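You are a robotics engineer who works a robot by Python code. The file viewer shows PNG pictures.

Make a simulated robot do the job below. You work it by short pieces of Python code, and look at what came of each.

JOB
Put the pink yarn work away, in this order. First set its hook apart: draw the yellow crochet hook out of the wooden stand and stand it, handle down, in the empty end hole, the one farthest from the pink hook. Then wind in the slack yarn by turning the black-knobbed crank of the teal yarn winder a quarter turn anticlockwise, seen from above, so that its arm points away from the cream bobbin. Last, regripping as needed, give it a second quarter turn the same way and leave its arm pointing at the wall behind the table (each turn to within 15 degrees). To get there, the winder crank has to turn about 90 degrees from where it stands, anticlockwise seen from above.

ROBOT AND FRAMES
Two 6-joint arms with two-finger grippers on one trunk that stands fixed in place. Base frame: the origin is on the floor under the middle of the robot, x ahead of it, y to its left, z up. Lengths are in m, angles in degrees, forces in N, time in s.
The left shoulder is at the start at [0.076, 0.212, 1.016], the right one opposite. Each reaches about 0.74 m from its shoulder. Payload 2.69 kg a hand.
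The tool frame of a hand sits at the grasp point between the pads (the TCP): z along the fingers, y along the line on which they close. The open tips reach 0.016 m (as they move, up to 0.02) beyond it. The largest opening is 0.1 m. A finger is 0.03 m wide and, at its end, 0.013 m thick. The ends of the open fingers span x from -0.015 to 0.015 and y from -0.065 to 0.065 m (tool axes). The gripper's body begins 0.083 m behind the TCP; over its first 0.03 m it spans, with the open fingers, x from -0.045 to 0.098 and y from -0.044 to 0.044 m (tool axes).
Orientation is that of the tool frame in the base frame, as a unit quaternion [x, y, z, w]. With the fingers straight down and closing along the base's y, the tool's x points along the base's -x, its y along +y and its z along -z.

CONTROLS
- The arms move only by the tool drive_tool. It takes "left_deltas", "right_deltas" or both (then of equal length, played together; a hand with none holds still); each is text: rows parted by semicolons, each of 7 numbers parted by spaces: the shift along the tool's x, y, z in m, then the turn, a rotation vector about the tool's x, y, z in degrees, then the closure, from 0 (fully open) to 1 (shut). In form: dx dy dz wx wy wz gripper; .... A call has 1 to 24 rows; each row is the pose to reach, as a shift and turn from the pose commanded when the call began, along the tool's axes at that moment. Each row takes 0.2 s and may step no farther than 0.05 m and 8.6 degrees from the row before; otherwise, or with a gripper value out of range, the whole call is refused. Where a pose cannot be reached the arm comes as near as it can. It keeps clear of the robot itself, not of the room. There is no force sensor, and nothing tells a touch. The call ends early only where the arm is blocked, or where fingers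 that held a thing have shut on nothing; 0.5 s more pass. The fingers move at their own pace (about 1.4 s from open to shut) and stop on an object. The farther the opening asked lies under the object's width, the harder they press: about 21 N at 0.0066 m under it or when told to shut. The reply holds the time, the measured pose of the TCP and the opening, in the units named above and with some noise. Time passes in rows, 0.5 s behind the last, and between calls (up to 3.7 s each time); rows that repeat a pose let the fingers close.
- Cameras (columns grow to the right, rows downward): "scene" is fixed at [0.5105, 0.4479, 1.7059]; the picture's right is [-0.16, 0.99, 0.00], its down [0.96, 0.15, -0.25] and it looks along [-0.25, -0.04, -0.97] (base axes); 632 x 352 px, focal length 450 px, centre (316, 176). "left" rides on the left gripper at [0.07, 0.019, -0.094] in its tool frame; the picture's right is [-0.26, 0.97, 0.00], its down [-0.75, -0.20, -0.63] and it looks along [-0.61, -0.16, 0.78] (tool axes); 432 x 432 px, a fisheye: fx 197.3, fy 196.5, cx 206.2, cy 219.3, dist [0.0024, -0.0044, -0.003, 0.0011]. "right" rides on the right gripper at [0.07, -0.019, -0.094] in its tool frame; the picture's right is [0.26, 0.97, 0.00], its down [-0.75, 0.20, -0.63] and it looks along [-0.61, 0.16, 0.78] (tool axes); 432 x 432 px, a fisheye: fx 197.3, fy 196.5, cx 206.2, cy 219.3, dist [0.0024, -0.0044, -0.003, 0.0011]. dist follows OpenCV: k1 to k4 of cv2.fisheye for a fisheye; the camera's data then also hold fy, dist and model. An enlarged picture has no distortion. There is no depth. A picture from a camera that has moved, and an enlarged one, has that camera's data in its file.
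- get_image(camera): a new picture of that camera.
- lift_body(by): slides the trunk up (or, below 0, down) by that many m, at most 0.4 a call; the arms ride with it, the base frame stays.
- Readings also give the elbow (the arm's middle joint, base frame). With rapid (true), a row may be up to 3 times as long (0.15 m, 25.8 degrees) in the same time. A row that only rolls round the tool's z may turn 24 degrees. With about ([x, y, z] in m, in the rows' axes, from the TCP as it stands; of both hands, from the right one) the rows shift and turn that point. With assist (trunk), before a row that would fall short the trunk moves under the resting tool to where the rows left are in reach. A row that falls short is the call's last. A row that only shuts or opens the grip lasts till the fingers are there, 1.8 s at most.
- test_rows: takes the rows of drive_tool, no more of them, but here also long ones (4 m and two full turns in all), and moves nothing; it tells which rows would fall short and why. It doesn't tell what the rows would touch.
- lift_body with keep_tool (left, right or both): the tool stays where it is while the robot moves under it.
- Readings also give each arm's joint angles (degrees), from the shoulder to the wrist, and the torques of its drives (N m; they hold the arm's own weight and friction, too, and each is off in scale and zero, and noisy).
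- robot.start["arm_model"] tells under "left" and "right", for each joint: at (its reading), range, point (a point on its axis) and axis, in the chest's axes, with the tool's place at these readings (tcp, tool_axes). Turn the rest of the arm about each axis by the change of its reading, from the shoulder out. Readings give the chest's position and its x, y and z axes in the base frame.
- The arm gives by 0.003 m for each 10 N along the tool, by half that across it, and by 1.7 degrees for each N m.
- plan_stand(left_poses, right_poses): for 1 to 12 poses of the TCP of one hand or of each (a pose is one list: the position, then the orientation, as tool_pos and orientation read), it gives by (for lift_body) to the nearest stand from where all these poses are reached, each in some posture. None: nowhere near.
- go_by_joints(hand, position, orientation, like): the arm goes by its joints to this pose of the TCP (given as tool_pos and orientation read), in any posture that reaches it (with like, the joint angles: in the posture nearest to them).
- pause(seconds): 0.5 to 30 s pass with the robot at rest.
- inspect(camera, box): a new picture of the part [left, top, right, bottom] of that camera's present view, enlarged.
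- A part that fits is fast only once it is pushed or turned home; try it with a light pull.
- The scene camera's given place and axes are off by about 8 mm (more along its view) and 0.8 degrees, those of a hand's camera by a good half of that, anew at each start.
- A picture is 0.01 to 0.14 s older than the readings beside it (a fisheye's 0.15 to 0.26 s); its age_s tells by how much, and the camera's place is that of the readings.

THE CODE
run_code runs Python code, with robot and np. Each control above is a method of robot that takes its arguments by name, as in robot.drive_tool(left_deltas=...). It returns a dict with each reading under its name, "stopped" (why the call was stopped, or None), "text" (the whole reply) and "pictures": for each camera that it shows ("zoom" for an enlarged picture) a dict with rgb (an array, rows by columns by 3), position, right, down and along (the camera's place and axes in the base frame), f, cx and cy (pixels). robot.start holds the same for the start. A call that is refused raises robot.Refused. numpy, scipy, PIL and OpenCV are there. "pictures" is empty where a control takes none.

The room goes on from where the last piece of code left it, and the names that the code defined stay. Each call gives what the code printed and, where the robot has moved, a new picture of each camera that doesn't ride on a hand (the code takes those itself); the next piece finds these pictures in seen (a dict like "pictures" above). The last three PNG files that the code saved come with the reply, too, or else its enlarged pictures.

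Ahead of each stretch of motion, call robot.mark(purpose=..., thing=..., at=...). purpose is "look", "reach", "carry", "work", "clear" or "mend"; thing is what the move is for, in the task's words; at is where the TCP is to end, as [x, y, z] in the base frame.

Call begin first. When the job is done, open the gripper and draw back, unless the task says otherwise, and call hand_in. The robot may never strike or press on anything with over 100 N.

Request:
begin()

```text
The code runs in /workdir/runs/start0.
clock: 0.0
left_tool_pos: [0.2563, 0.2819, 1.0225]
left_orientation: [0.0, 1.0, 0.0, 0.0]
left_width: 0.1
left_joint angles: [19.1, 133.9, 0.0, 118.6, -42.4, 87.4, -154.2]
left_joint torques: [3.52, 5.28, -0.04, -3.2, 0.88, 0.03, 0.0]
left_elbow: [0.0599, 0.4185, 1.2181]
right_tool_pos: [0.5293, 0.0292, 0.9931]
right_orientation: [0.001, 1.0, 0.001, 0.0]
right_width: 0.0998
right_joint angles: [107.0, 3.0, 0.0, 14.8, -156.9, 115.2, -155.3]
right_joint torques: [14.08, 5.57, 0.28, 4.28, 0.78, 0.05, -0.08]
right_elbow: [0.3443, -0.1037, 1.1227]
trunk travel left (down, up): [-0.573, 0.367]
chest position: [-0.0002, 0.0011, 1.0154]
chest axes: [[1.0, 0.0004, -0.0001], [-0.0004, 1.0, -0.0002], [0.0001, 0.0002, 1.0]]
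at 0 s; pictures: scene
```

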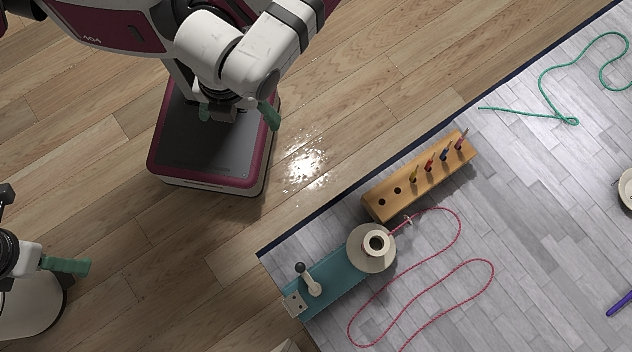

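```python
from PIL import Image
import json
s=robot.start
for k,v in s.items():
    if k not in('pictures','text'): print(k, v)
p=s['pictures']['scene']
print({k:v for k,v in p.items() if k!='rgb'})
r=robot.inspect(camera='scene',box=[350,110,490,230]); z1=r['pictures']['zoom']; print({k:v for k,v in z1.items() if k!='rgb'}, z1['rgb'].shape)
r=robot.inspect(camera='scene',box=[265,205,425,335]); z2=r['pictures']['zoom']; print({k:v for k,v in z2.items() if k!='rgb'}, z2['rgb'].shape)
```

```text
stopped None
clock 0.0
left_tool_pos [0.2563, 0.2819, 1.0225]
left_orientation [0.0, 1.0, 0.0, 0.0]
left_width 0.1
left_joint angles [19.1, 133.9, 0.0, 118.6, -42.4, 87.4, -154.2]
left_joint torques [3.52, 5.28, -0.04, -3.2, 0.88, 0.03, 0.0]
left_elbow [0.0599, 0.4185, 1.2181]
right_tool_pos [0.5293, 0.0292, 0.9931]
right_orientation [0.001, 1.0, 0.001, 0.0]
right_width 0.0998
right_joint angles [107.0, 3.0, 0.0, 14.8, -156.9, 115.2, -155.3]
right_joint torques [14.08, 5.57, 0.28, 4.28, 0.78, 0.05, -0.08]
right_elbow [0.3443, -0.1037, 1.1227]
trunk travel left (down, up) [-0.573, 0.367]
chest position [-0.0002, 0.0011, 1.0154]
chest axes [[1.0, 0.0004, -0.0001], [-0.0004, 1.0, -0.0002], [0.0001, 0.0002, 1.0]]
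arm_model {'left': {'at': [19.12, 133.86, 0.0, 118.61, -42.42, 87.39, -154.24], 'range': [[-66.0, 170.0], [-23.0, 147.0], [0.0, 0.0], [2.0, 144.0], [-164.0, 164.0], [-115.0, 115.0], [-172.0, 172.0]], 'point': [[0.0699, 0.1478, 0.0001], [0.0761, 0.2118, 0.0011], [0.0634, 0.2746, 0.0589], [0.0598, 0.4186, 0.2023], [0.1364, 0.4022, 0.2191], [0.2557, 0.2816, 0.2118], [0.2557, 0.2816, 0.1568]], 'axis': [[0.0, -0.9553, -0.2957], [0.9448, -0.0969, 0.3131], [0.0, 0.0, 0.0], [0.2928, 0.6784, -0.6738], [-0.8999, 0.4337, 0.0456], [0.4342, 0.9008, 0.0001], [0.0, -0.0001, 1.0]], 'slides': [False, False, False, False, False, False, False], 'tcp': [0.2557, 0.2816, 0.0068], 'tool_axes': [[-1.0, -0.0004, 0.0], [-0.0004, 1.0, 0.0001], [0.0, 0.0001, -1.0]]}, 'right': {'at': [106.95, 3.02, 0.0, 14.84, -156.92, 115.16, -155.26], 'range': [[-66.0, 170.0], [-23.0, 147.0], [0.0, 0.0], [2.0, 144.0], [-164.0, 164.0], [-115.0, 115.0], [-172.0, 172.0]], 'point': [[0.0699, -0.1482, 0.0], [0.088, -0.2052, 0.0235], [0.168, -0.1778, 0.0405], [0.3468, -0.1061, 0.1056], [0.423, -0.0829, 0.1147], [0.5306, 0.0295, 0.1828], [0.5307, 0.0295, 0.1278]], 'axis': [[0.0, -0.9554, 0.2954], [0.2917, -0.2825, -0.9138], [0.0, 0.0, 0.0], [0.234, -0.9053, 0.3546], [0.8218, 0.3791, 0.4254], [-0.4189, 0.908, 0.0002], [0.0002, 0.0002, -1.0]], 'slides': [False, False, False, False, False, False, False], 'tcp': [0.5307, 0.0295, -0.0222], 'tool_axes': [[-1.0, -0.0004, -0.0002], [-0.0004, 1.0, 0.0002], [0.0002, 0.0002, -1.0]]}}
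{'position': array([0.5105, 0.4479, 1.7059]), 'right': array([-0.1551,  0.9879,  0.    ]), 'down': array([ 0.9564,  0.1502, -0.2504]), 'along': array([-0.2474, -0.0388, -0.9681]), 'f': 450.4, 'cx': 316.0, 'cy': 176.0, 'age_s': 0.043}
{'position': array([0.5105, 0.4479, 1.7059]), 'right': array([-0.1551,  0.9879,  0.    ]), 'down': array([ 0.9564,  0.1502, -0.2504]), 'along': array([-0.2474, -0.0388, -0.9681]), 'f': 1321.2, 'cx': 10.9, 'cy': 193.6, 'age_s': 0.043} (352, 632, 3)
{'position': array([0.5105, 0.4479, 1.7059]), 'right': array([-0.1551,  0.9879,  0.    ]), 'down': array([ 0.9564,  0.1502, -0.2504]), 'along': array([-0.2474, -0.0388, -0.9681]), 'f': 1219.6, 'cx': 237.5, 'cy': -78.5, 'age_s': 0.043} (352, 632, 3)
at 0 s; pictures: 002_zoom.png, 003_zoom.png
```

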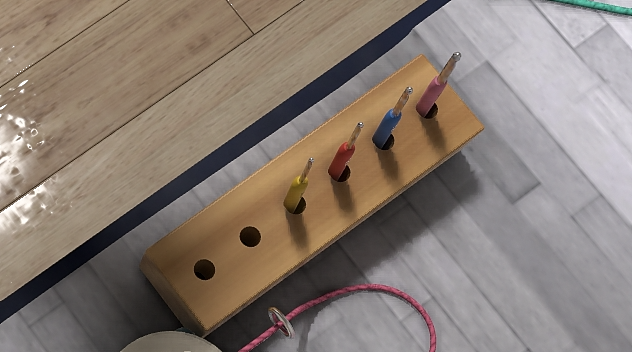

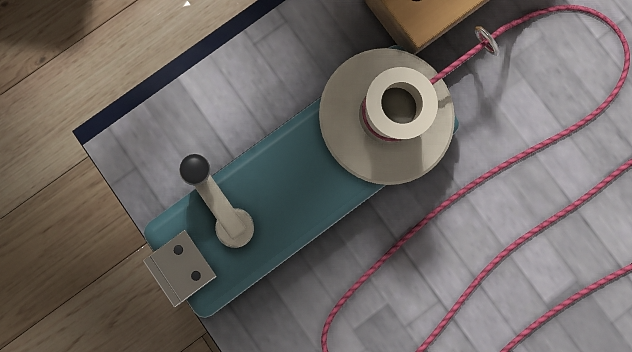

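```python
def save(p,name,scale=1):
    im=Image.fromarray(p['rgb'])
    if scale!=1: im=im.resize((int(im.width*scale),int(im.height*scale)),Image.LANCZOS)
    im.save(name)
L0=robot.get_image(camera='left')['pictures']['left']
R0=robot.get_image(camera='right')['pictures']['right']
S0=robot.get_image(camera='scene')['pictures']['scene']
save(L0,'L0.png',2);save(R0,'R0.png',2);save(S0,'S0.png',2)
for p in(L0,R0): print({k:v for k,v in p.items() if k!='rgb'})
```

```text
{'position': array([0.1845, 0.2999, 1.1158]), 'right': array([2.55e-01, 9.67e-01, 1.00e-04]), 'down': array([ 0.7512, -0.1981,  0.6297]), 'along': array([ 0.6089, -0.1605, -0.7769]), 'f': 197.3, 'cx': 206.2, 'cy': 219.3, 'fy': 196.5, 'dist': array([ 0.0024, -0.0044, -0.003 ,  0.0011]), 'model': 'fisheye', 'age_s': 0.212}
{'position': array([0.4606, 0.0098, 1.0865]), 'right': array([-0.2589,  0.9659,  0.0011]), 'down': array([0.751 , 0.2006, 0.6292]), 'along': array([ 0.6075,  0.1637, -0.7773]), 'f': 197.3, 'cx': 206.2, 'cy': 219.3, 'fy': 196.5, 'dist': array([ 0.0024, -0.0044, -0.003 ,  0.0011]), 'model': 'fisheye', 'age_s': 0.205}
at 0 s; pictures: L0.png, R0.png, S0.png
```

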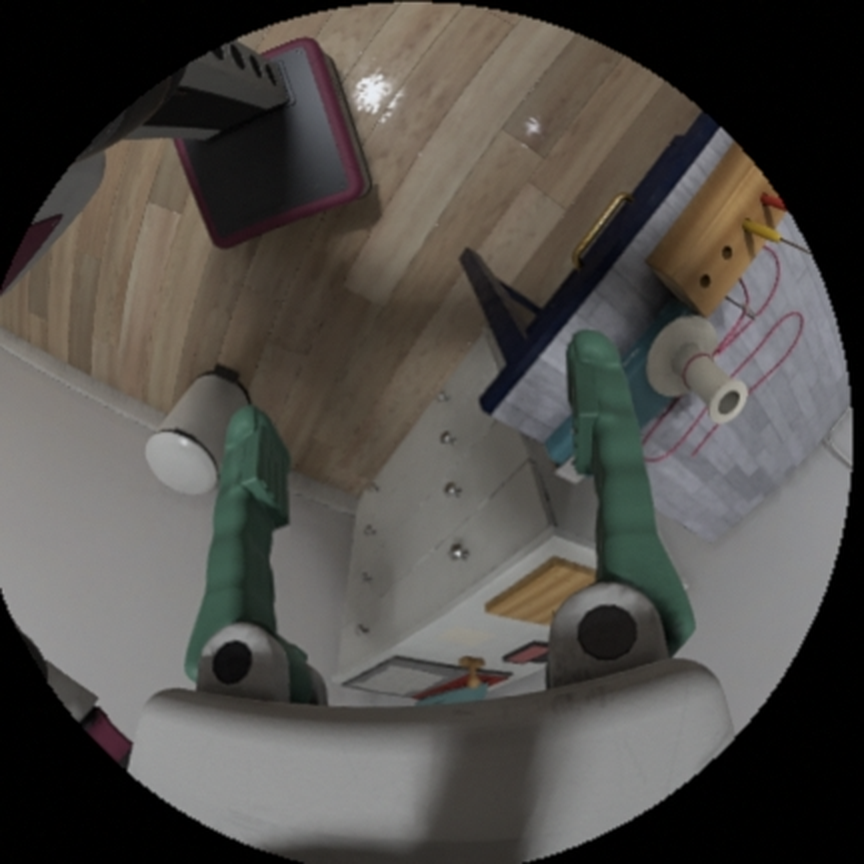

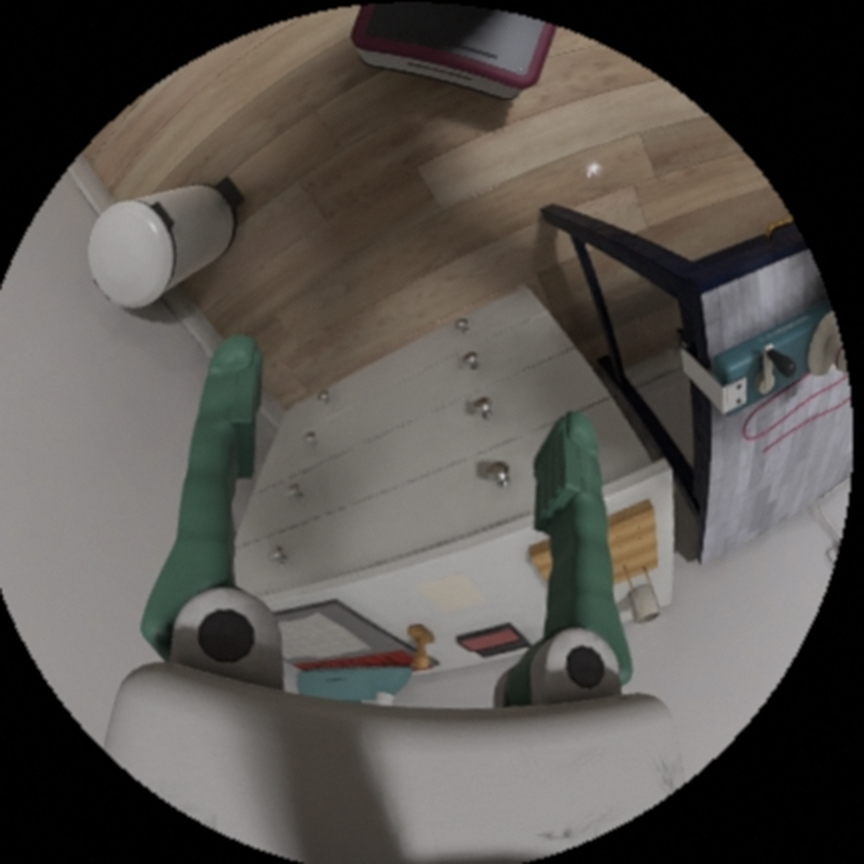

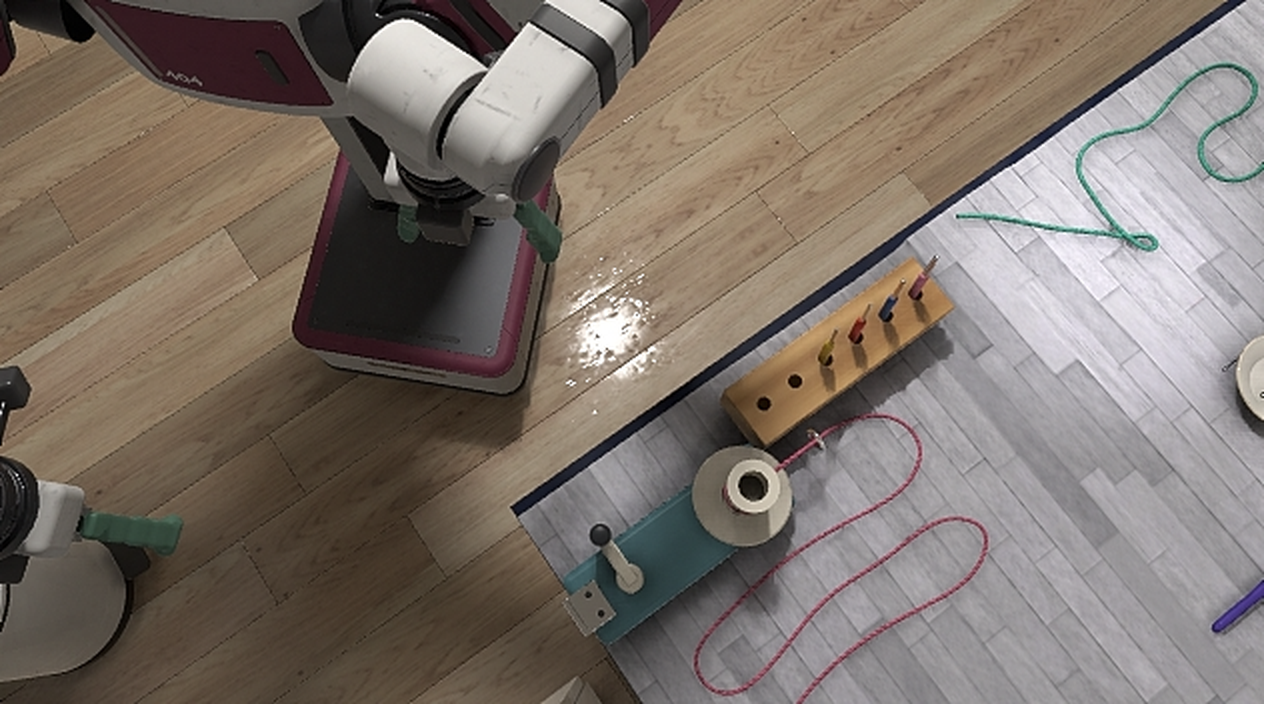

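```python
def insp(cam,box):
    z=robot.inspect(camera=cam,box=box)['pictures']['zoom']
    return z
zL1=insp('left',[315,60,425,170]); zR1=insp('right',[335,135,425,225]); zS1=insp('scene',[370,150,440,215])
for z in (zL1,zR1,zS1): print({k:v for k,v in z.items() if k!='rgb'}, z['rgb'].shape)
save(zL1,'a.png',2);save(zR1,'b.png',2);save(zS1,'c.png',2)
```

```text
{'position': array([0.1845, 0.2999, 1.1158]), 'right': array([2.55e-01, 9.67e-01, 1.00e-04]), 'down': array([ 0.7512, -0.1981,  0.6297]), 'along': array([ 0.6089, -0.1605, -0.7769]), 'f': 232.5, 'cx': -66.8, 'cy': 498.5, 'age_s': 0.212} (432, 432, 3)
{'position': array([0.4606, 0.0098, 1.0865]), 'right': array([-0.2589,  0.9659,  0.0011]), 'down': array([0.751 , 0.2006, 0.6292]), 'along': array([ 0.6075,  0.1637, -0.7773]), 'f': 196.5, 'cx': 10.4, 'cy': 421.3, 'age_s': 0.205} (432, 432, 3)
{'position': array([0.5105, 0.4479, 1.7059]), 'right': array([-0.1551,  0.9879,  0.    ]), 'down': array([ 0.9564,  0.1502, -0.2504]), 'along': array([-0.2474, -0.0388, -0.9681]), 'f': 2439.2, 'cx': -166.0, 'cy': 140.8, 'age_s': 0.043} (352, 632, 3)
at 0 s; pictures: a.png, b.png, c.png
```

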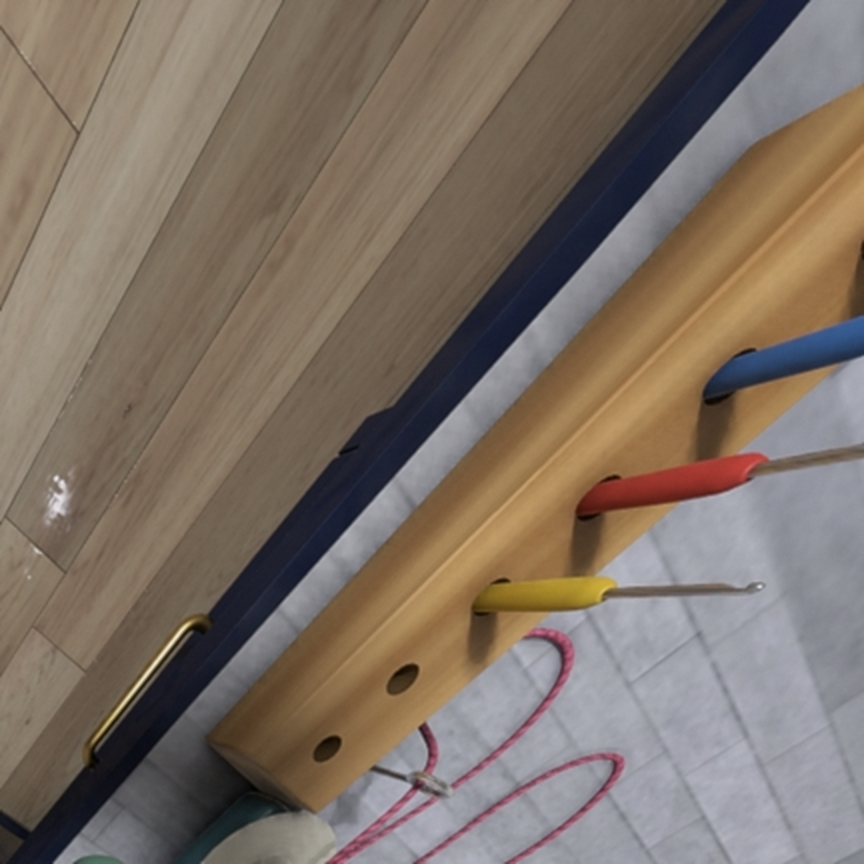

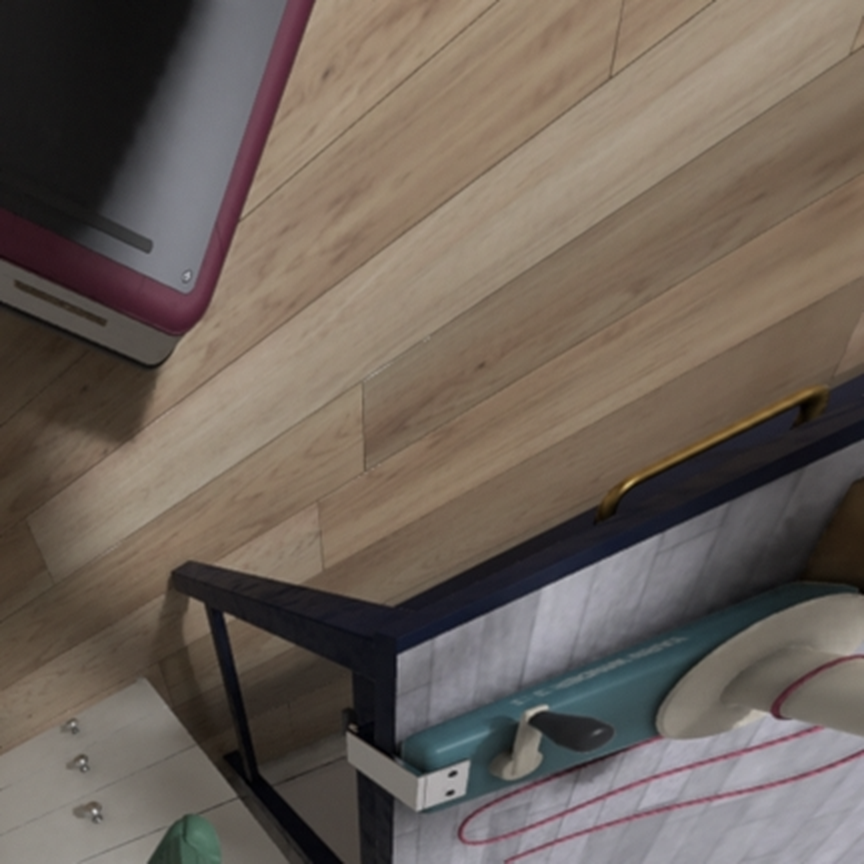

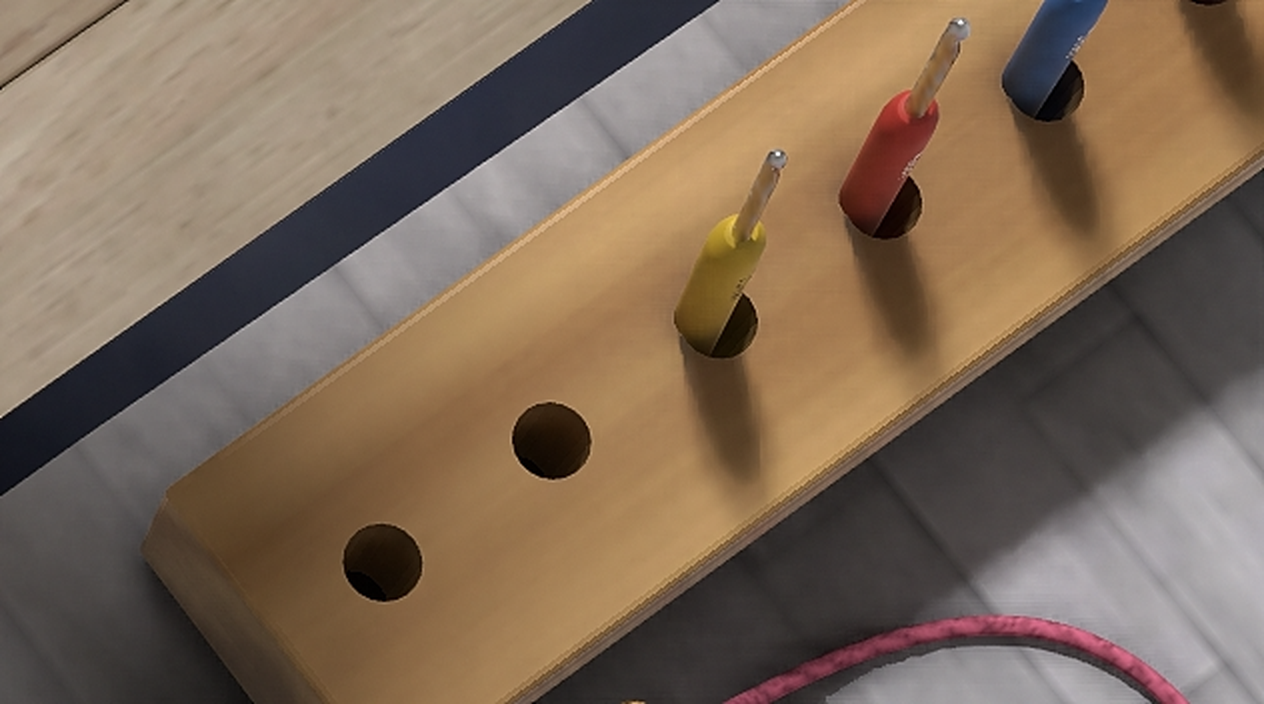

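```python
import cv2
from scipy.spatial.transform import Rotation as Rot
np.set_printoptions(precision=4,suppress=True)
def ray(p,u,v):
    if p.get('model')=='fisheye':
        K=np.array([[p['f'],0,p['cx']],[0,p['fy'],p['cy']],[0,0,1]])
        x,y=cv2.fisheye.undistortPoints(np.array([[[u,v]]],float),K,np.array(p['dist']))[0,0]
    else:
        x=(u-p['cx'])/p['f'];y=(v-p['cy'])/p['f']
    d=p['along']+x*p['right']+y*p['down']
    return np.array(p['position']),d/np.linalg.norm(d)
def proj(p,X):
    d=np.array(X)-p['position']; x,y,z=d@p['right'],d@p['down'],d@p['along']
    if p.get('model')=='fisheye':
        r=np.hypot(x,y);th=np.arctan2(r,z);k=p['dist']
        td=th*(1+k[0]*th**2+k[1]*th**4+k[2]*th**6+k[3]*th**8)
        return np.array([p['cx']+p['f']*td*x/r,p['cy']+p['fy']*td*y/r])
    return np.array([p['cx']+p['f']*x/z,p['cy']+p['f']*y/z])
def tri(*rays):
    A=np.zeros((3,3));b=np.zeros(3)
    for o,d in rays:
        M=np.eye(3)-np.outer(d,d);A+=M;b+=M@o
    X=np.linalg.solve(A,b)
    return X,[round(float(np.linalg.norm(np.cross(X-o,d))),4) for o,d in rays]
def onz(r,z):
    o,d=r;return o+d*(z-o[2])/d[2]
pts={'h1':((383,562),(327.5,749)),'h2':((551.5,440),(402.5,679)),'h3':((716,320),(492,596)),'h4':((880,202),(601,497)),'h5':((1043,84),(732,377)),
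'ytop':((745,232),(610,590)),'ytip':((777,158),(763,586)),'corner':((143,548),(208,740))}
for k,(a,b) in pts.items():
    print(k,*tri(ray(zS1,a[0]/2,a[1]/2),ray(zL1,b[0]/2,b[1]/2)))
zS2=insp('scene',[270,250,340,325]); zR2=insp('right',[352,160,408,216]); zL2=insp('left',[310,150,385,225])
save(zS2,'a.png',2);save(zR2,'b.png',2);save(zL2,'c.png',2)
```

```text
h1 [0.3133 0.5529 0.8047] [0.0002, 0.0002]
h2 [0.2849 0.5817 0.8038] [0.0003, 0.0003]
h3 [0.2564 0.6103 0.8035] [0.0001, 0.0001]
h4 [0.2283 0.639  0.8038] [0.0, 0.0]
h5 [0.2001 0.6677 0.8037] [0.0003, 0.0003]
ytop [0.2544 0.6041 0.8568] [0.0002, 0.0002]
ytip [0.2542 0.5998 0.9029] [0.0, 0.0]
corner [0.3068 0.5115 0.7549] [0.0, 0.0]
at 0 s; pictures: a.png, b.png, c.png
```

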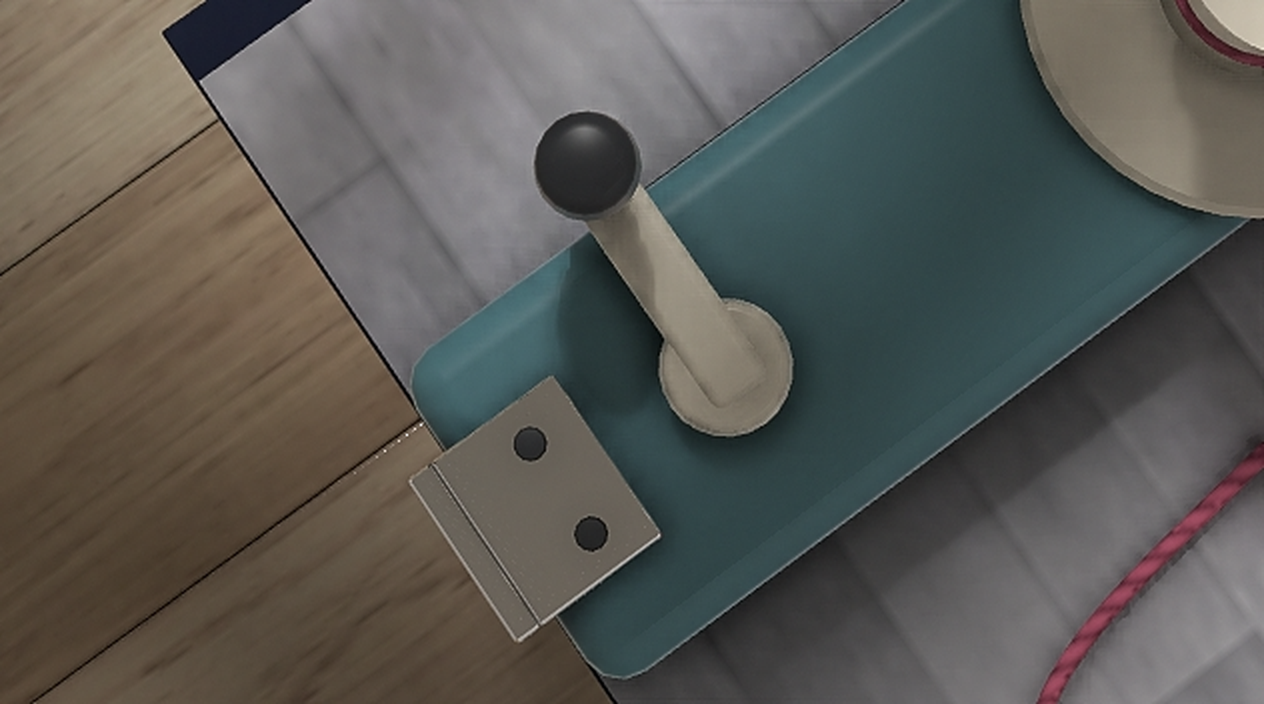

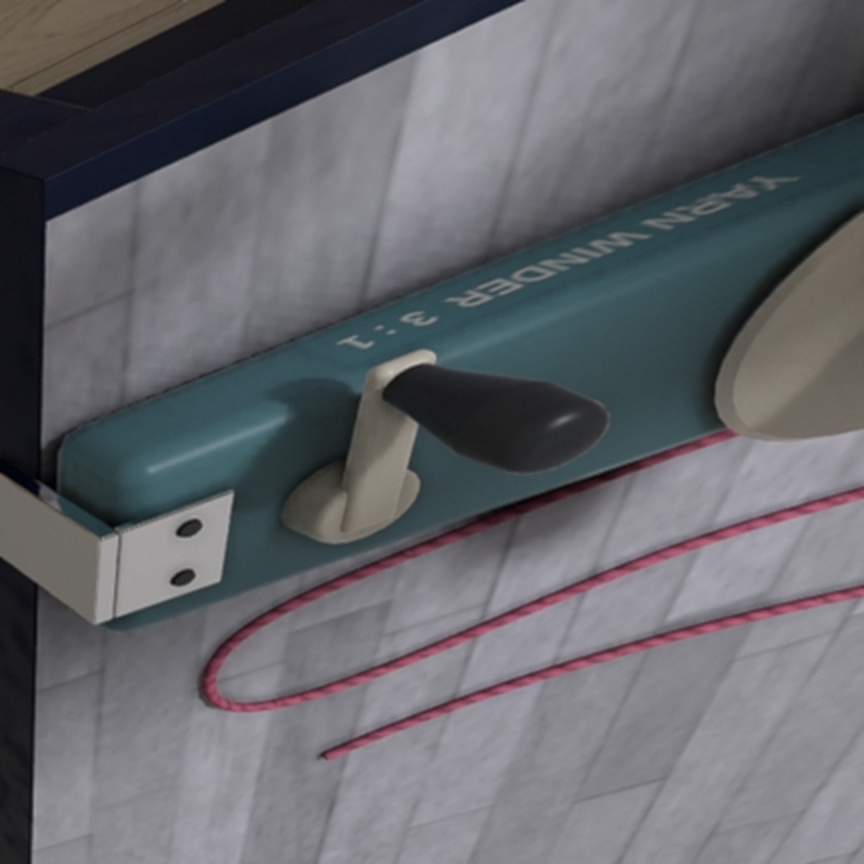

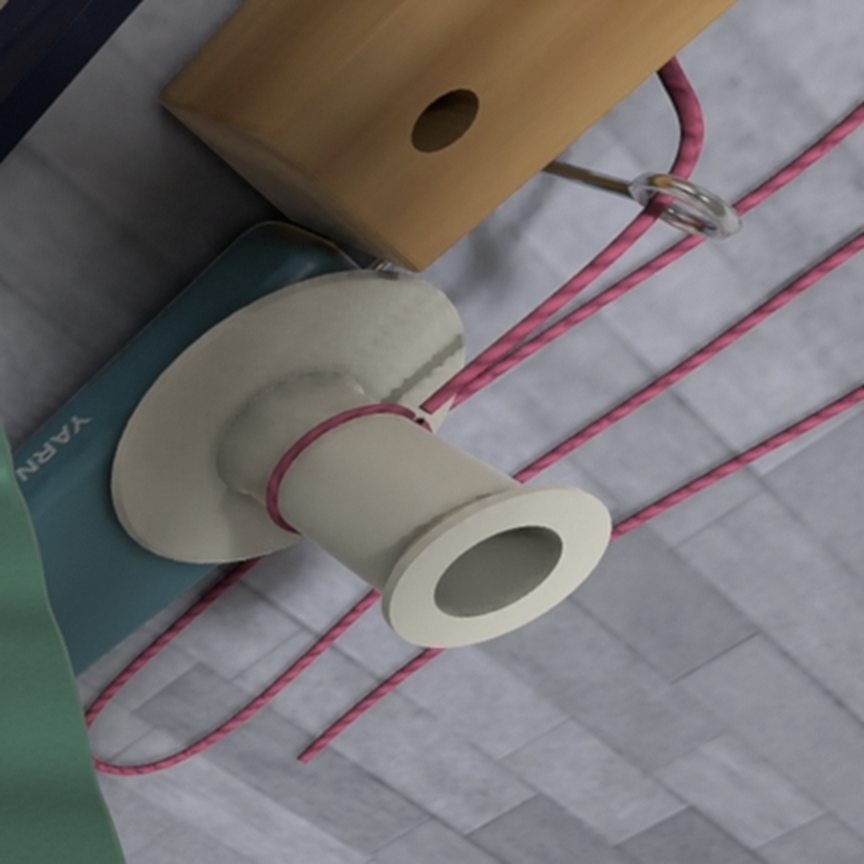

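```python
def T2(p,a,q,b,sa=2,sb=2): return tri(ray(p,a[0]/sa,a[1]/sa),ray(q,b[0]/sb,b[1]/sb))
for k,(a,b) in {'screw1':((530,443),(188,528)),'screw2':((591,533),(182,577)),'knobtop':((587,164),(580,436)),'knobc':((587,164),(548,428)),'knobbase':((592,172),(403,385)),'hub':((726,367),(362,504)),'tablecorner':((164,33),(44,179)),'mat':((199,80),(46,220))}.items():
    print(k,*T2(zS2,a,zR2,b))
print('bobbin top',*T2(z2,(401,103),zL2,(498,571),1,2))
print('ring',*T2(z2,(486,40),zL2,(685,205),1,2))
print('h1',*T2(zS1,(383,562),zL2,(445,120)))
print('tablecorner L',*T2(zS2,(164,33),L0,(487,411)))
print(onz(ray(S0,512/2,507/2),0.75),onz(ray(S0,1224/2,0),0.75))
print('hole dia',78/2/zS1['f']*np.dot(np.array([0.3133,0.5529,0.8047])-zS1['position'],zS1['along']))
print('handle dia',55/2/zS1['f']*np.dot(np.array([0.2554,0.607,0.83])-zS1['position'],zS1['along']))
print('knob dia',106/2/zS2['f']*0.85)
zL3=insp('left',[366,96,410,136]); zS3=insp('scene',[398,155,433,190]);zS4=insp('scene',[365,185,400,220])
save(zL3,'a.png',2);save(zS3,'b.png',2);save(zS4,'c.png',2)
```

```text
screw1 [0.5253 0.407  0.7903] [0.0007, 0.0007]
screw2 [0.5409 0.4226 0.7901] [0.0009, 0.0009]
knobtop [0.4683 0.4115 0.841 ] [0.0016, 0.0016]
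knobc [0.4686 0.4112 0.8347] [0.0011, 0.0011]
knobbase [0.4696 0.411  0.8   ] [0.0001, 0.0001]
hub [0.5034 0.4451 0.7958] [0.001, 0.001]
tablecorner [0.4518 0.3095 0.7501] [0.0003, 0.0003]
mat [0.4608 0.3192 0.7506] [0.0002, 0.0002]
bobbin top [0.4061 0.5442 0.8755] [0.0007, 0.0007]
ring [0.3443 0.606  0.8201] [0.0001, 0.0001]
h1 [0.3131 0.553  0.804 ] [0.0001, 0.0001]
tablecorner L [0.4515 0.3136 0.7543] [0.0036, 0.0036]
[0.4517 0.3112 0.75  ] [-0.2837  1.054   0.75  ]
hole dia 0.014664412512299118
handle dia 0.010201984205887176
knob dia 0.021310312204351936
at 0 s; pictures: a.png, b.png, c.png
```

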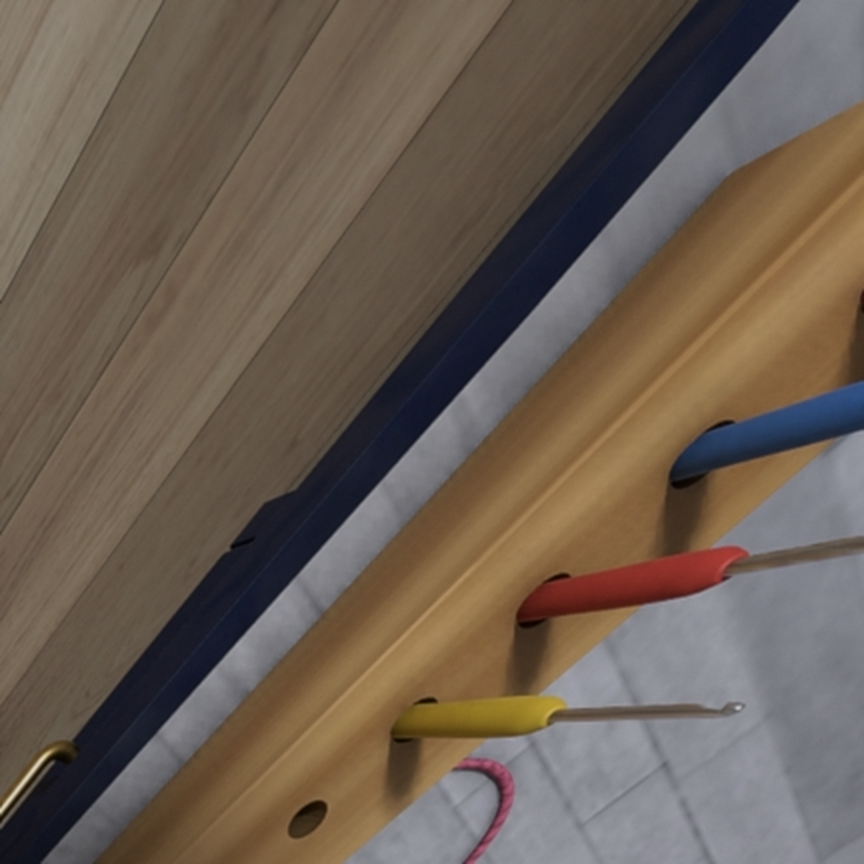

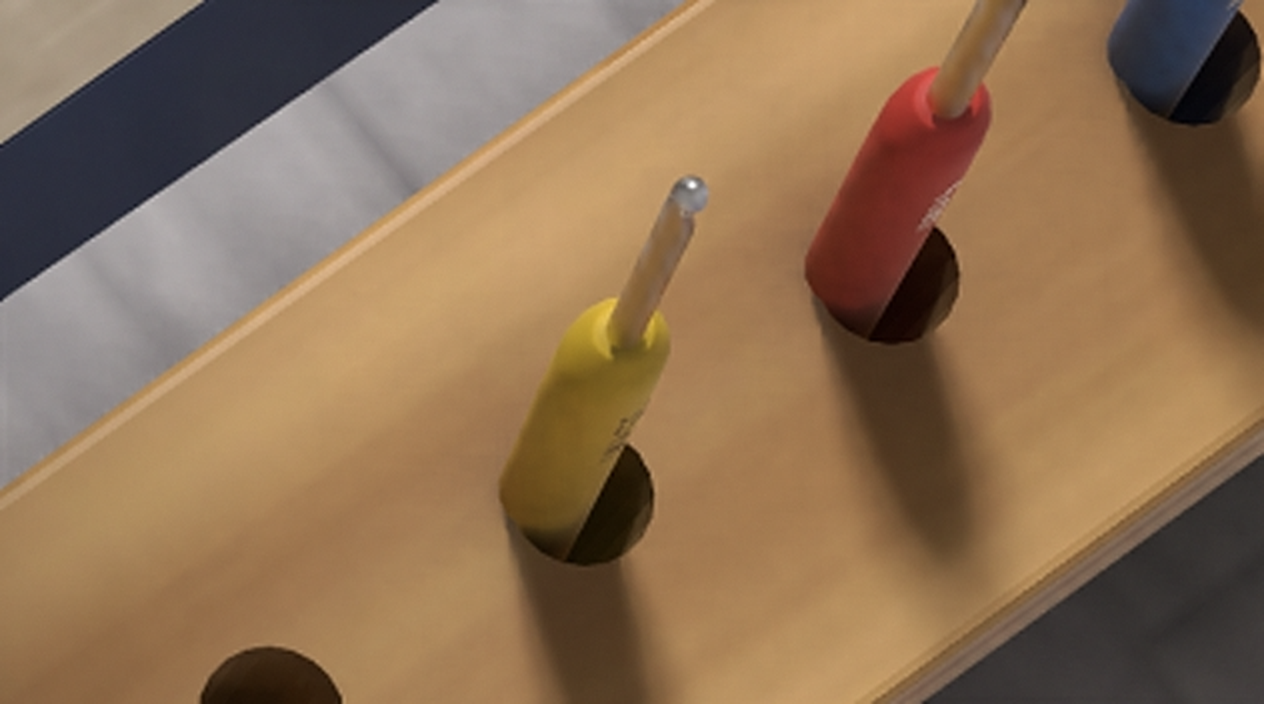

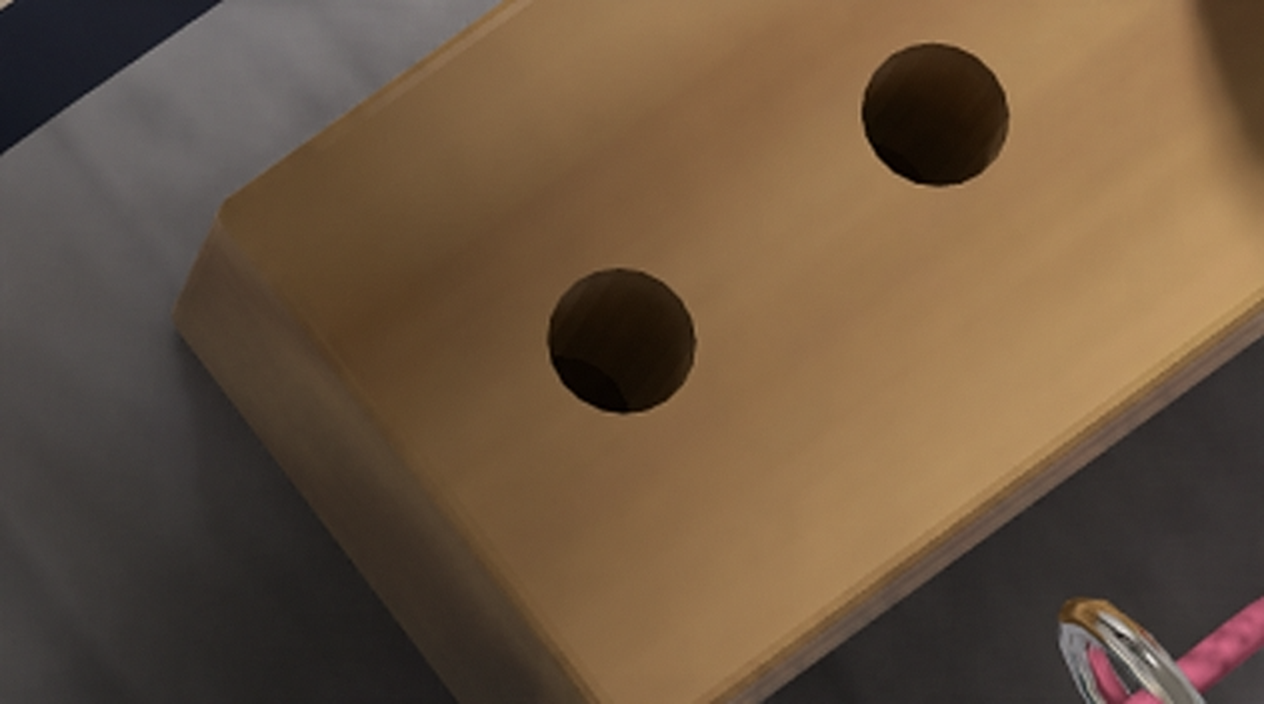

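```python
from scipy.optimize import least_squares
am=robot.start['arm_model']['left']; chest=np.array(robot.start['chest position'])
def fk(q,ch=None):
    ch=chest if ch is None else ch
    R=np.eye(3);t=np.zeros(3);P=[]
    for i in range(7):
        a=np.array(am['axis'][i]);p=np.array(am['point'][i])
        P.append(R@p+t+ch)
        if np.linalg.norm(a)<.5: continue
        Ri=Rot.from_rotvec(a/np.linalg.norm(a)*np.radians(q[i]-am['at'][i])).as_matrix()
        t=t+R@(p-Ri@p);R=R@Ri
    return R@np.array(am['tcp'])+t+ch,R@np.array(am['tool_axes']).T,P
idx=[0,1,3,4,5,6]
def ik(p,Rm,q0):
    def f(x):
        q=np.zeros(7);q[idx]=x;pp,RR,_=fk(q)
        return np.r_[(pp-p)*10,Rot.from_matrix(RR@Rm.T).as_rotvec()]
    s=least_squares(f,np.array(q0)[idx]);q=np.zeros(7);q[idx]=s.x
    return q,np.linalg.norm(s.fun)
R0m=Rot.from_quat([0,1,0,0]).as_matrix()
def Rz(a): return Rot.from_euler('z',a,degrees=True).as_matrix()
def follow(poses,q,show=1):
    for i,(p,Rm) in enumerate(poses):
        q,e=ik(p,Rm,q)
        if i%show==0 or i==len(poses)-1: print(i,p.round(3),q.round(0),round(e,4),'elbow',fk(q)[2][3].round(2))
    return q
q0=np.array(am['at']); p0=np.array(robot.start['left_tool_pos'])
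g=np.array([0.2547,0.6055,0.84])
for yaw in(-45,135):
    print('yaw',yaw)
    ps=[(p0+(g+[0,0,.11]-p0)*t,Rz(yaw*t)@R0m) for t in np.linspace(0,1,13)]+[(g,Rz(yaw)@R0m),(np.array([.3132,.553,.91]),Rz(yaw)@R0m),(np.array([.3132,.553,.84]),Rz(yaw)@R0m)]
    qq=follow(ps,q0,2)
hub=np.array([0.5034,0.4451,0.825])
for y0 in (45,135):
  print('crank',y0)
  ps=[(hub+Rz(a)@np.array([-.0345,-.034,0]),Rz(y0+a)@R0m) for a in range(0,181,15)]
  follow(ps,qq,2)
zS5=insp('scene',[405,120,480,190]); save(zS5,'a.png',2)
```

```text
yaw -45
0 [0.256 0.282 1.022] [  19.  134.    0.  119.  -42.   87. -155.] 0.0 elbow [0.06 0.42 1.22]
2 [0.256 0.336 1.01 ] [  37.  102.    0.  114.  -61.  117. -149.] 0.0183 elbow [0.12 0.49 1.1 ]
4 [0.256 0.39  0.998] [  28.  105.    0.  104.  -67.  121. -172.] 0.1804 elbow [0.11 0.49 1.11]
6 [0.255 0.444 0.986] [  18.  108.    0.   91.  -73.  122. -197.] 0.2901 elbow [0.1  0.48 1.11]
8 [0.255 0.498 0.974] [   9.  109.    0.   74.  -76.  120. -224.] 0.3207 elbow [0.1  0.48 1.11]
10 [0.255 0.552 0.962] [   1.  109.    0.   57.  -76.  115. -249.] 0.267 elbow [0.1  0.48 1.11]
12 [0.255 0.606 0.95 ] [  -6.  109.    0.   44.  -73.  107. -270.] 0.1499 elbow [0.1  0.49 1.11]
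14 [0.313 0.553 0.91 ] [  -7.  108.    0.   67.  -71.   93. -249.] 0.042 elbow [0.1  0.49 1.1 ]
15 [0.313 0.553 0.84 ] [ -18.  105.    0.   73.  -70.   78. -248.] 0.0 elbow [0.09 0.49 1.08]
yaw 135
0 [0.256 0.282 1.022] [  19.  134.    0.  119.  -42.   87. -155.] 0.0 elbow [0.06 0.42 1.22]
2 [0.256 0.336 1.01 ] [  37.  102.    0.  114.  -61.  117. -119.] 0.0183 elbow [0.12 0.49 1.1 ]
4 [0.256 0.39  0.998] [  28.  105.    0.  104.  -67.  121. -112.] 0.1804 elbow [0.11 0.49 1.11]
6 [0.255 0.444 0.986] [  18.  108.    0.   91.  -73.  122. -107.] 0.2902 elbow [0.1  0.48 1.11]
8 [0.255 0.498 0.974] [   9.  109.    0.   74.  -76.  120. -104.] 0.3209 elbow [0.1  0.48 1.11]
10 [0.255 0.552 0.962] [  1. 109.   0.  57. -76. 115. -99.] 0.2672 elbow [0.1  0.48 1.11]
12 [0.255 0.606 0.95 ] [ -6. 109.   0.  44. -73. 107. -90.] 0.1501 elbow [0.1  0.49 1.11]
14 [0.313 0.553 0.91 ] [ -7. 108.   0.  67. -71.  93. -69.] 0.0421 elbow [0.1  0.49 1.1 ]
15 [0.313 0.553 0.84 ] [-18. 105.   0.  73. -69.  78. -68.] 0.0 elbow [0.09 0.49 1.08]
crank 45
0 [0.469 0.411 0.825] [  42.   56.    0.   70. -129.  119. -140.] 0.0 elbow [0.25 0.43 0.93]
2 [0.491 0.398 0.825] [  46.   52.    0.   66. -135.  119. -111.] 0.0 elbow [0.27 0.41 0.93]
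4 [0.516 0.398 0.825] [  52.   50.    0.   57. -141.  116.  -86.] 0.0 elbow [0.29 0.4  0.94]
6 [0.537 0.411 0.825] [  58.   48.    0.   45. -146.  112.  -62.] 0.0 elbow [0.31 0.39 0.96]
8 [0.55  0.432 0.825] [  64.   49.    0.   31. -151.  105.  -39.] 0.0 elbow [0.32 0.38 0.99]
10 [0.55  0.457 0.825] [  70.   50.    0.   16. -155.   98.  -16.] 0.0 elbow [0.32 0.38 1.02]
12 [0.538 0.479 0.825] [  69.   53.    0.   16. -154.   98.   12.] 0.0 elbow [0.32 0.39 1.02]
crank 135
0 [0.469 0.411 0.825] [  42.   56.    0.   70. -129.  119.  -50.] 0.0 elbow [0.25 0.43 0.93]
2 [0.491 0.398 0.825] [  46.   52.    0.   66. -135.  119.  -21.] 0.0 elbow [0.27 0.41 0.93]
4 [0.516 0.398 0.825] [  52.   50.    0.   57. -141.  116.    4.] 0.0 elbow [0.29 0.4  0.94]
6 [0.537 0.411 0.825] [  58.   48.    0.   45. -146.  112.   28.] 0.0 elbow [0.31 0.39 0.96]
8 [0.55  0.432 0.825] [  64.   49.    0.   31. -151.  105.   51.] 0.0 elbow [0.32 0.38 0.99]
10 [0.55  0.457 0.825] [  70.   50.    0.   16. -155.   98.   74.] 0.0 elbow [0.32 0.38 1.02]
12 [0.538 0.479 0.825] [  69.   53.    0.   16. -154.   98.  102.] 0.0 elbow [0.32 0.39 1.02]
at 0 s; pictures: a.png
```

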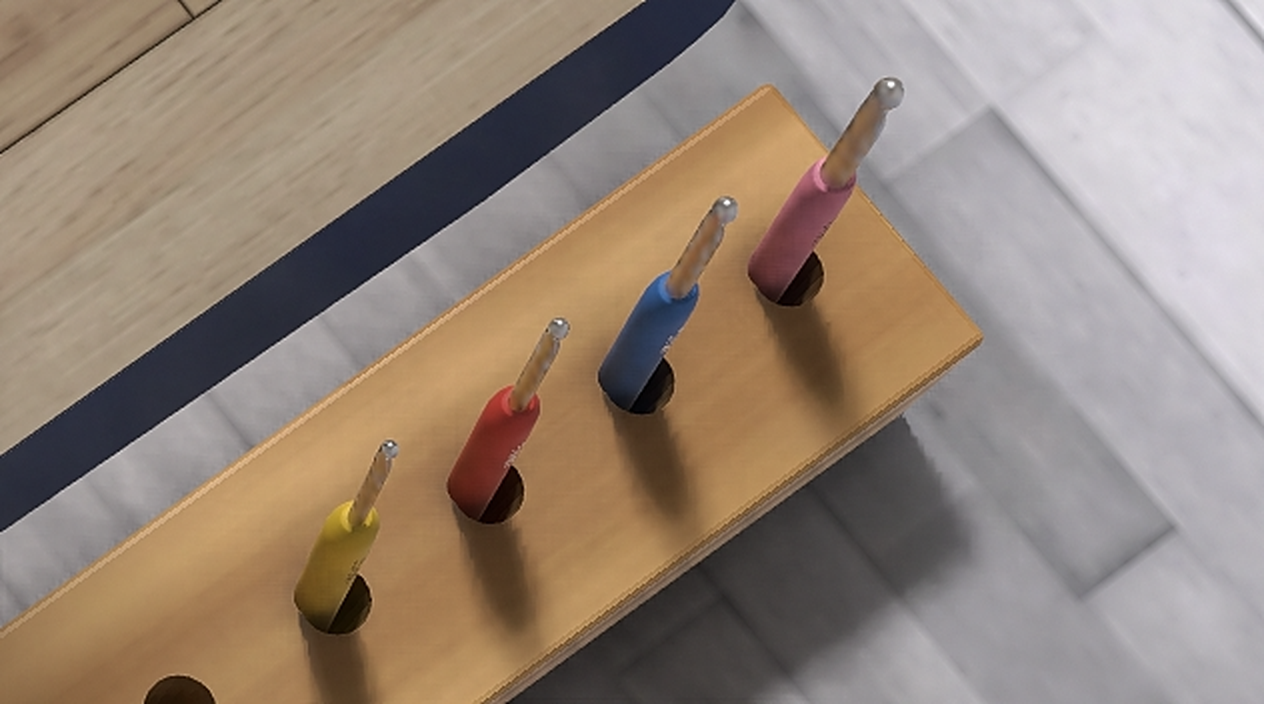

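```python
rng_=np.array(am['range']);lo=rng_[idx,0];hi=rng_[idx,1]
AX=[np.array(a)/max(np.linalg.norm(a),1e-9) for a in am['axis']];PT=[np.array(p) for p in am['point']];AT=np.array(am['at'])
KK=[np.array([[0,-a[2],a[1]],[a[2],0,-a[0]],[-a[1],a[0],0]]) for a in AX];KK2=[k@k for k in KK]
TA=np.array(am['tool_axes']).T;TCP=np.array(am['tcp'])
def fkj(q,dz=0):
    R=np.eye(3);t=chest+[0,0,dz];P=[];A=[]
    for i in idx:
        P.append(R@PT[i]+t);A.append(R@AX[i])
        th=np.radians(q[i]-AT[i]);Ri=np.eye(3)+np.sin(th)*KK[i]+(1-np.cos(th))*KK2[i]
        t=t+R@(PT[i]-Ri@PT[i]);R=R@Ri
    p=R@TCP+t;A=np.array(A);P=np.array(P)
    J=np.vstack([np.cross(A,p-P).T*4,A.T])
    return p,R@TA,J,P
def ik2(p,Rm,q0,dz=0,it=60):
    q=np.array(q0,float)
    for k in range(it):
        pp,RR,J,P=fkj(q,dz)
        e=np.r_[(p-pp)*4,cv2.Rodrigues(Rm@RR.T)[0].ravel()]
        en=np.linalg.norm(e)
        if en<2e-4:break
        dq=np.linalg.solve(J.T@J+(1e-4+.05*en**2)*np.eye(6),J.T@e)
        q[idx]=np.clip(q[idx]+np.degrees(dq),lo,hi)
    sv=np.linalg.svd(J)[1][-1]
    return q,en,sv,min((q[idx]-lo).min(),(hi-q[idx]).min())
rs=np.random.RandomState(0)
def allik(p,Rm,dz,n=25):
    S=[]
    for k in range(n):
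        q=np.zeros(7);q[idx]=rs.uniform(lo,hi)
        q,e,sv,m=ik2(p,Rm,q,dz)
        if e<1e-3 and not any(np.abs(q-s[0]).max()<3 for s in S):S.append((q,sv,m))
    return S
keys={'above':(g+[0,0,.1],135),'g':(g,135),'h1up':(np.array([.3132,.553,.91]),135),'h1':(np.array([.3132,.553,.84]),135),'k0':(np.array([.469,.411,.825]),90),'k180':(np.array([.538,.479,.825]),270)}
for dz in(-.15,-.08,0,.08,.15,.22,.3):
    print('dz',dz)
    for k,(p,y) in keys.items():
        print('  ',k,[(s[0][idx].round().astype(int).tolist(),round(s[1],2)) for s in allik(p,Rz(y)@R0m,dz)])
```

```text
dz -0.15
   above [([-4, 131, 54, 127, -109, 106], np.float64(0.07))]
   g []
   h1up [([-7, 135, 70, 136, -97, 119], np.float64(0.12)), ([-15, 129, 45, -51, 105, -84], np.float64(0.15))]
   h1 [([1, 114, 60, -69, 102, -73], np.float64(0.05)), ([20, 104, 61, -86, 114, -70], np.float64(0.05))]
   k0 []
   k180 []
dz -0.08
   above []
   g []
   h1up [([1, 114, 60, -69, 102, -73], np.float64(0.05)), ([20, 104, 61, -86, 114, -70], np.float64(0.05))]
   h1 []
   k0 []
   k180 [([79, 44, 25, 22, -111, -110], np.float64(0.04)), ([86, 43, 10, 18, -104, -113], np.float64(0.04))]
dz 0
   above []
   g []
   h1up []
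   h1 [([-18, 105, 73, -69, 78, -68], np.float64(0.02)), ([-25, 110, 73, -63, 73, -70], np.float64(0.02))]
   k0 []
   k180 [([64, 42, 38, 28, -109, -105], np.float64(0.1)), ([69, 53, 16, -154, 98, 57], np.float64(0.06))]
dz 0.08
   above []
   g [([-30, 97, 65, -69, 68, -81], np.float64(0.1))]
   h1up [([-14, 101, 73, -75, 81, -66], np.float64(0.07))]
   h1 [([-63, 143, 87, 162, -34, 103], np.float64(0.09)), ([-65, 127, 76, -24, 42, -89], np.float64(0.17)), ([-6, 86, 72, -92, 83, -65], np.float64(0.21)), ([-13, 91, 102, 89, -78, 143], np.float64(0.15))]
   k0 [([34, 51, 68, -134, 109, -97], np.float64(0.36))]
   k180 [([61, 38, 27, 26, -95, -108], np.float64(0.05)), ([69, 38, 9, 23, -86, -113], np.float64(0.05))]
dz 0.15
   above []
   g [([-16, 80, 60, -90, 73, -81], np.float64(0.23)), ([-21, 83, 91, 84, -70, 129], np.float64(0.21))]
   h1up [([-6, 86, 72, -92, 83, -65], np.float64(0.21)), ([-13, 91, 102, 89, -78, 143], np.float64(0.15)), ([-65, 127, 76, -24, 42, -89], np.float64(0.17)), ([-63, 143, 87, 162, -34, 103], np.float64(0.09))]
   h1 [([-7, 72, 96, 71, -85, 139], np.float64(0.26)), ([-3, 74, 67, -103, 81, -68], np.float64(0.29))]
   k0 [([29, 33, 81, 33, -110, 94], np.float64(0.35)), ([30, 46, 62, -138, 99, -101], np.float64(0.35))]
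   k180 []
dz 0.22
   above [([-20, 86, 63, -83, 72, -80], np.float64(0.19)), ([-28, 93, 93, 94, -63, 129], np.float64(0.15))]
   g [([-12, 66, 80, 68, -75, 122], np.float64(0.27)), ([-8, 68, 50, -102, 71, -87], np.float64(0.26))]
   h1up [([-3, 74, 67, -103, 81, -68], np.float64(0.29)), ([-7, 72, 96, 71, -85, 139], np.float64(0.26))]
   h1 [([-3, 57, 86, 58, -85, 131], np.float64(0.32)), ([1, 64, 58, -113, 77, -74], np.float64(0.31))]
   k0 [([28, 28, 68, 27, -97, 88], np.float64(0.31)), ([29, 40, 50, -143, 87, -106], np.float64(0.29))]
   k180 []
dz 0.3
   above [([-10, 72, 53, -99, 72, -85], np.float64(0.26)), ([-14, 70, 84, 72, -74, 125], np.float64(0.26))]
   g [([-1, 52, 59, 56, -71, 109], np.float64(0.21)), ([4, 57, 27, -110, 63, -101], np.float64(0.16))]
   h1up [([-2, 56, 84, 56, -85, 129], np.float64(0.32)), ([1, 62, 56, -114, 76, -75], np.float64(0.3))]
   h1 [([4, 45, 66, 47, -77, 119], np.float64(0.27)), ([8, 53, 39, -121, 67, -85], np.float64(0.23))]
   k0 [([34, 23, 38, 23, -75, 80], np.float64(0.14)), ([38, 34, 18, -146, 64, -118], np.float64(0.08))]
   k180 []
at 0 s; pictures: none, as the robot has not moved
```

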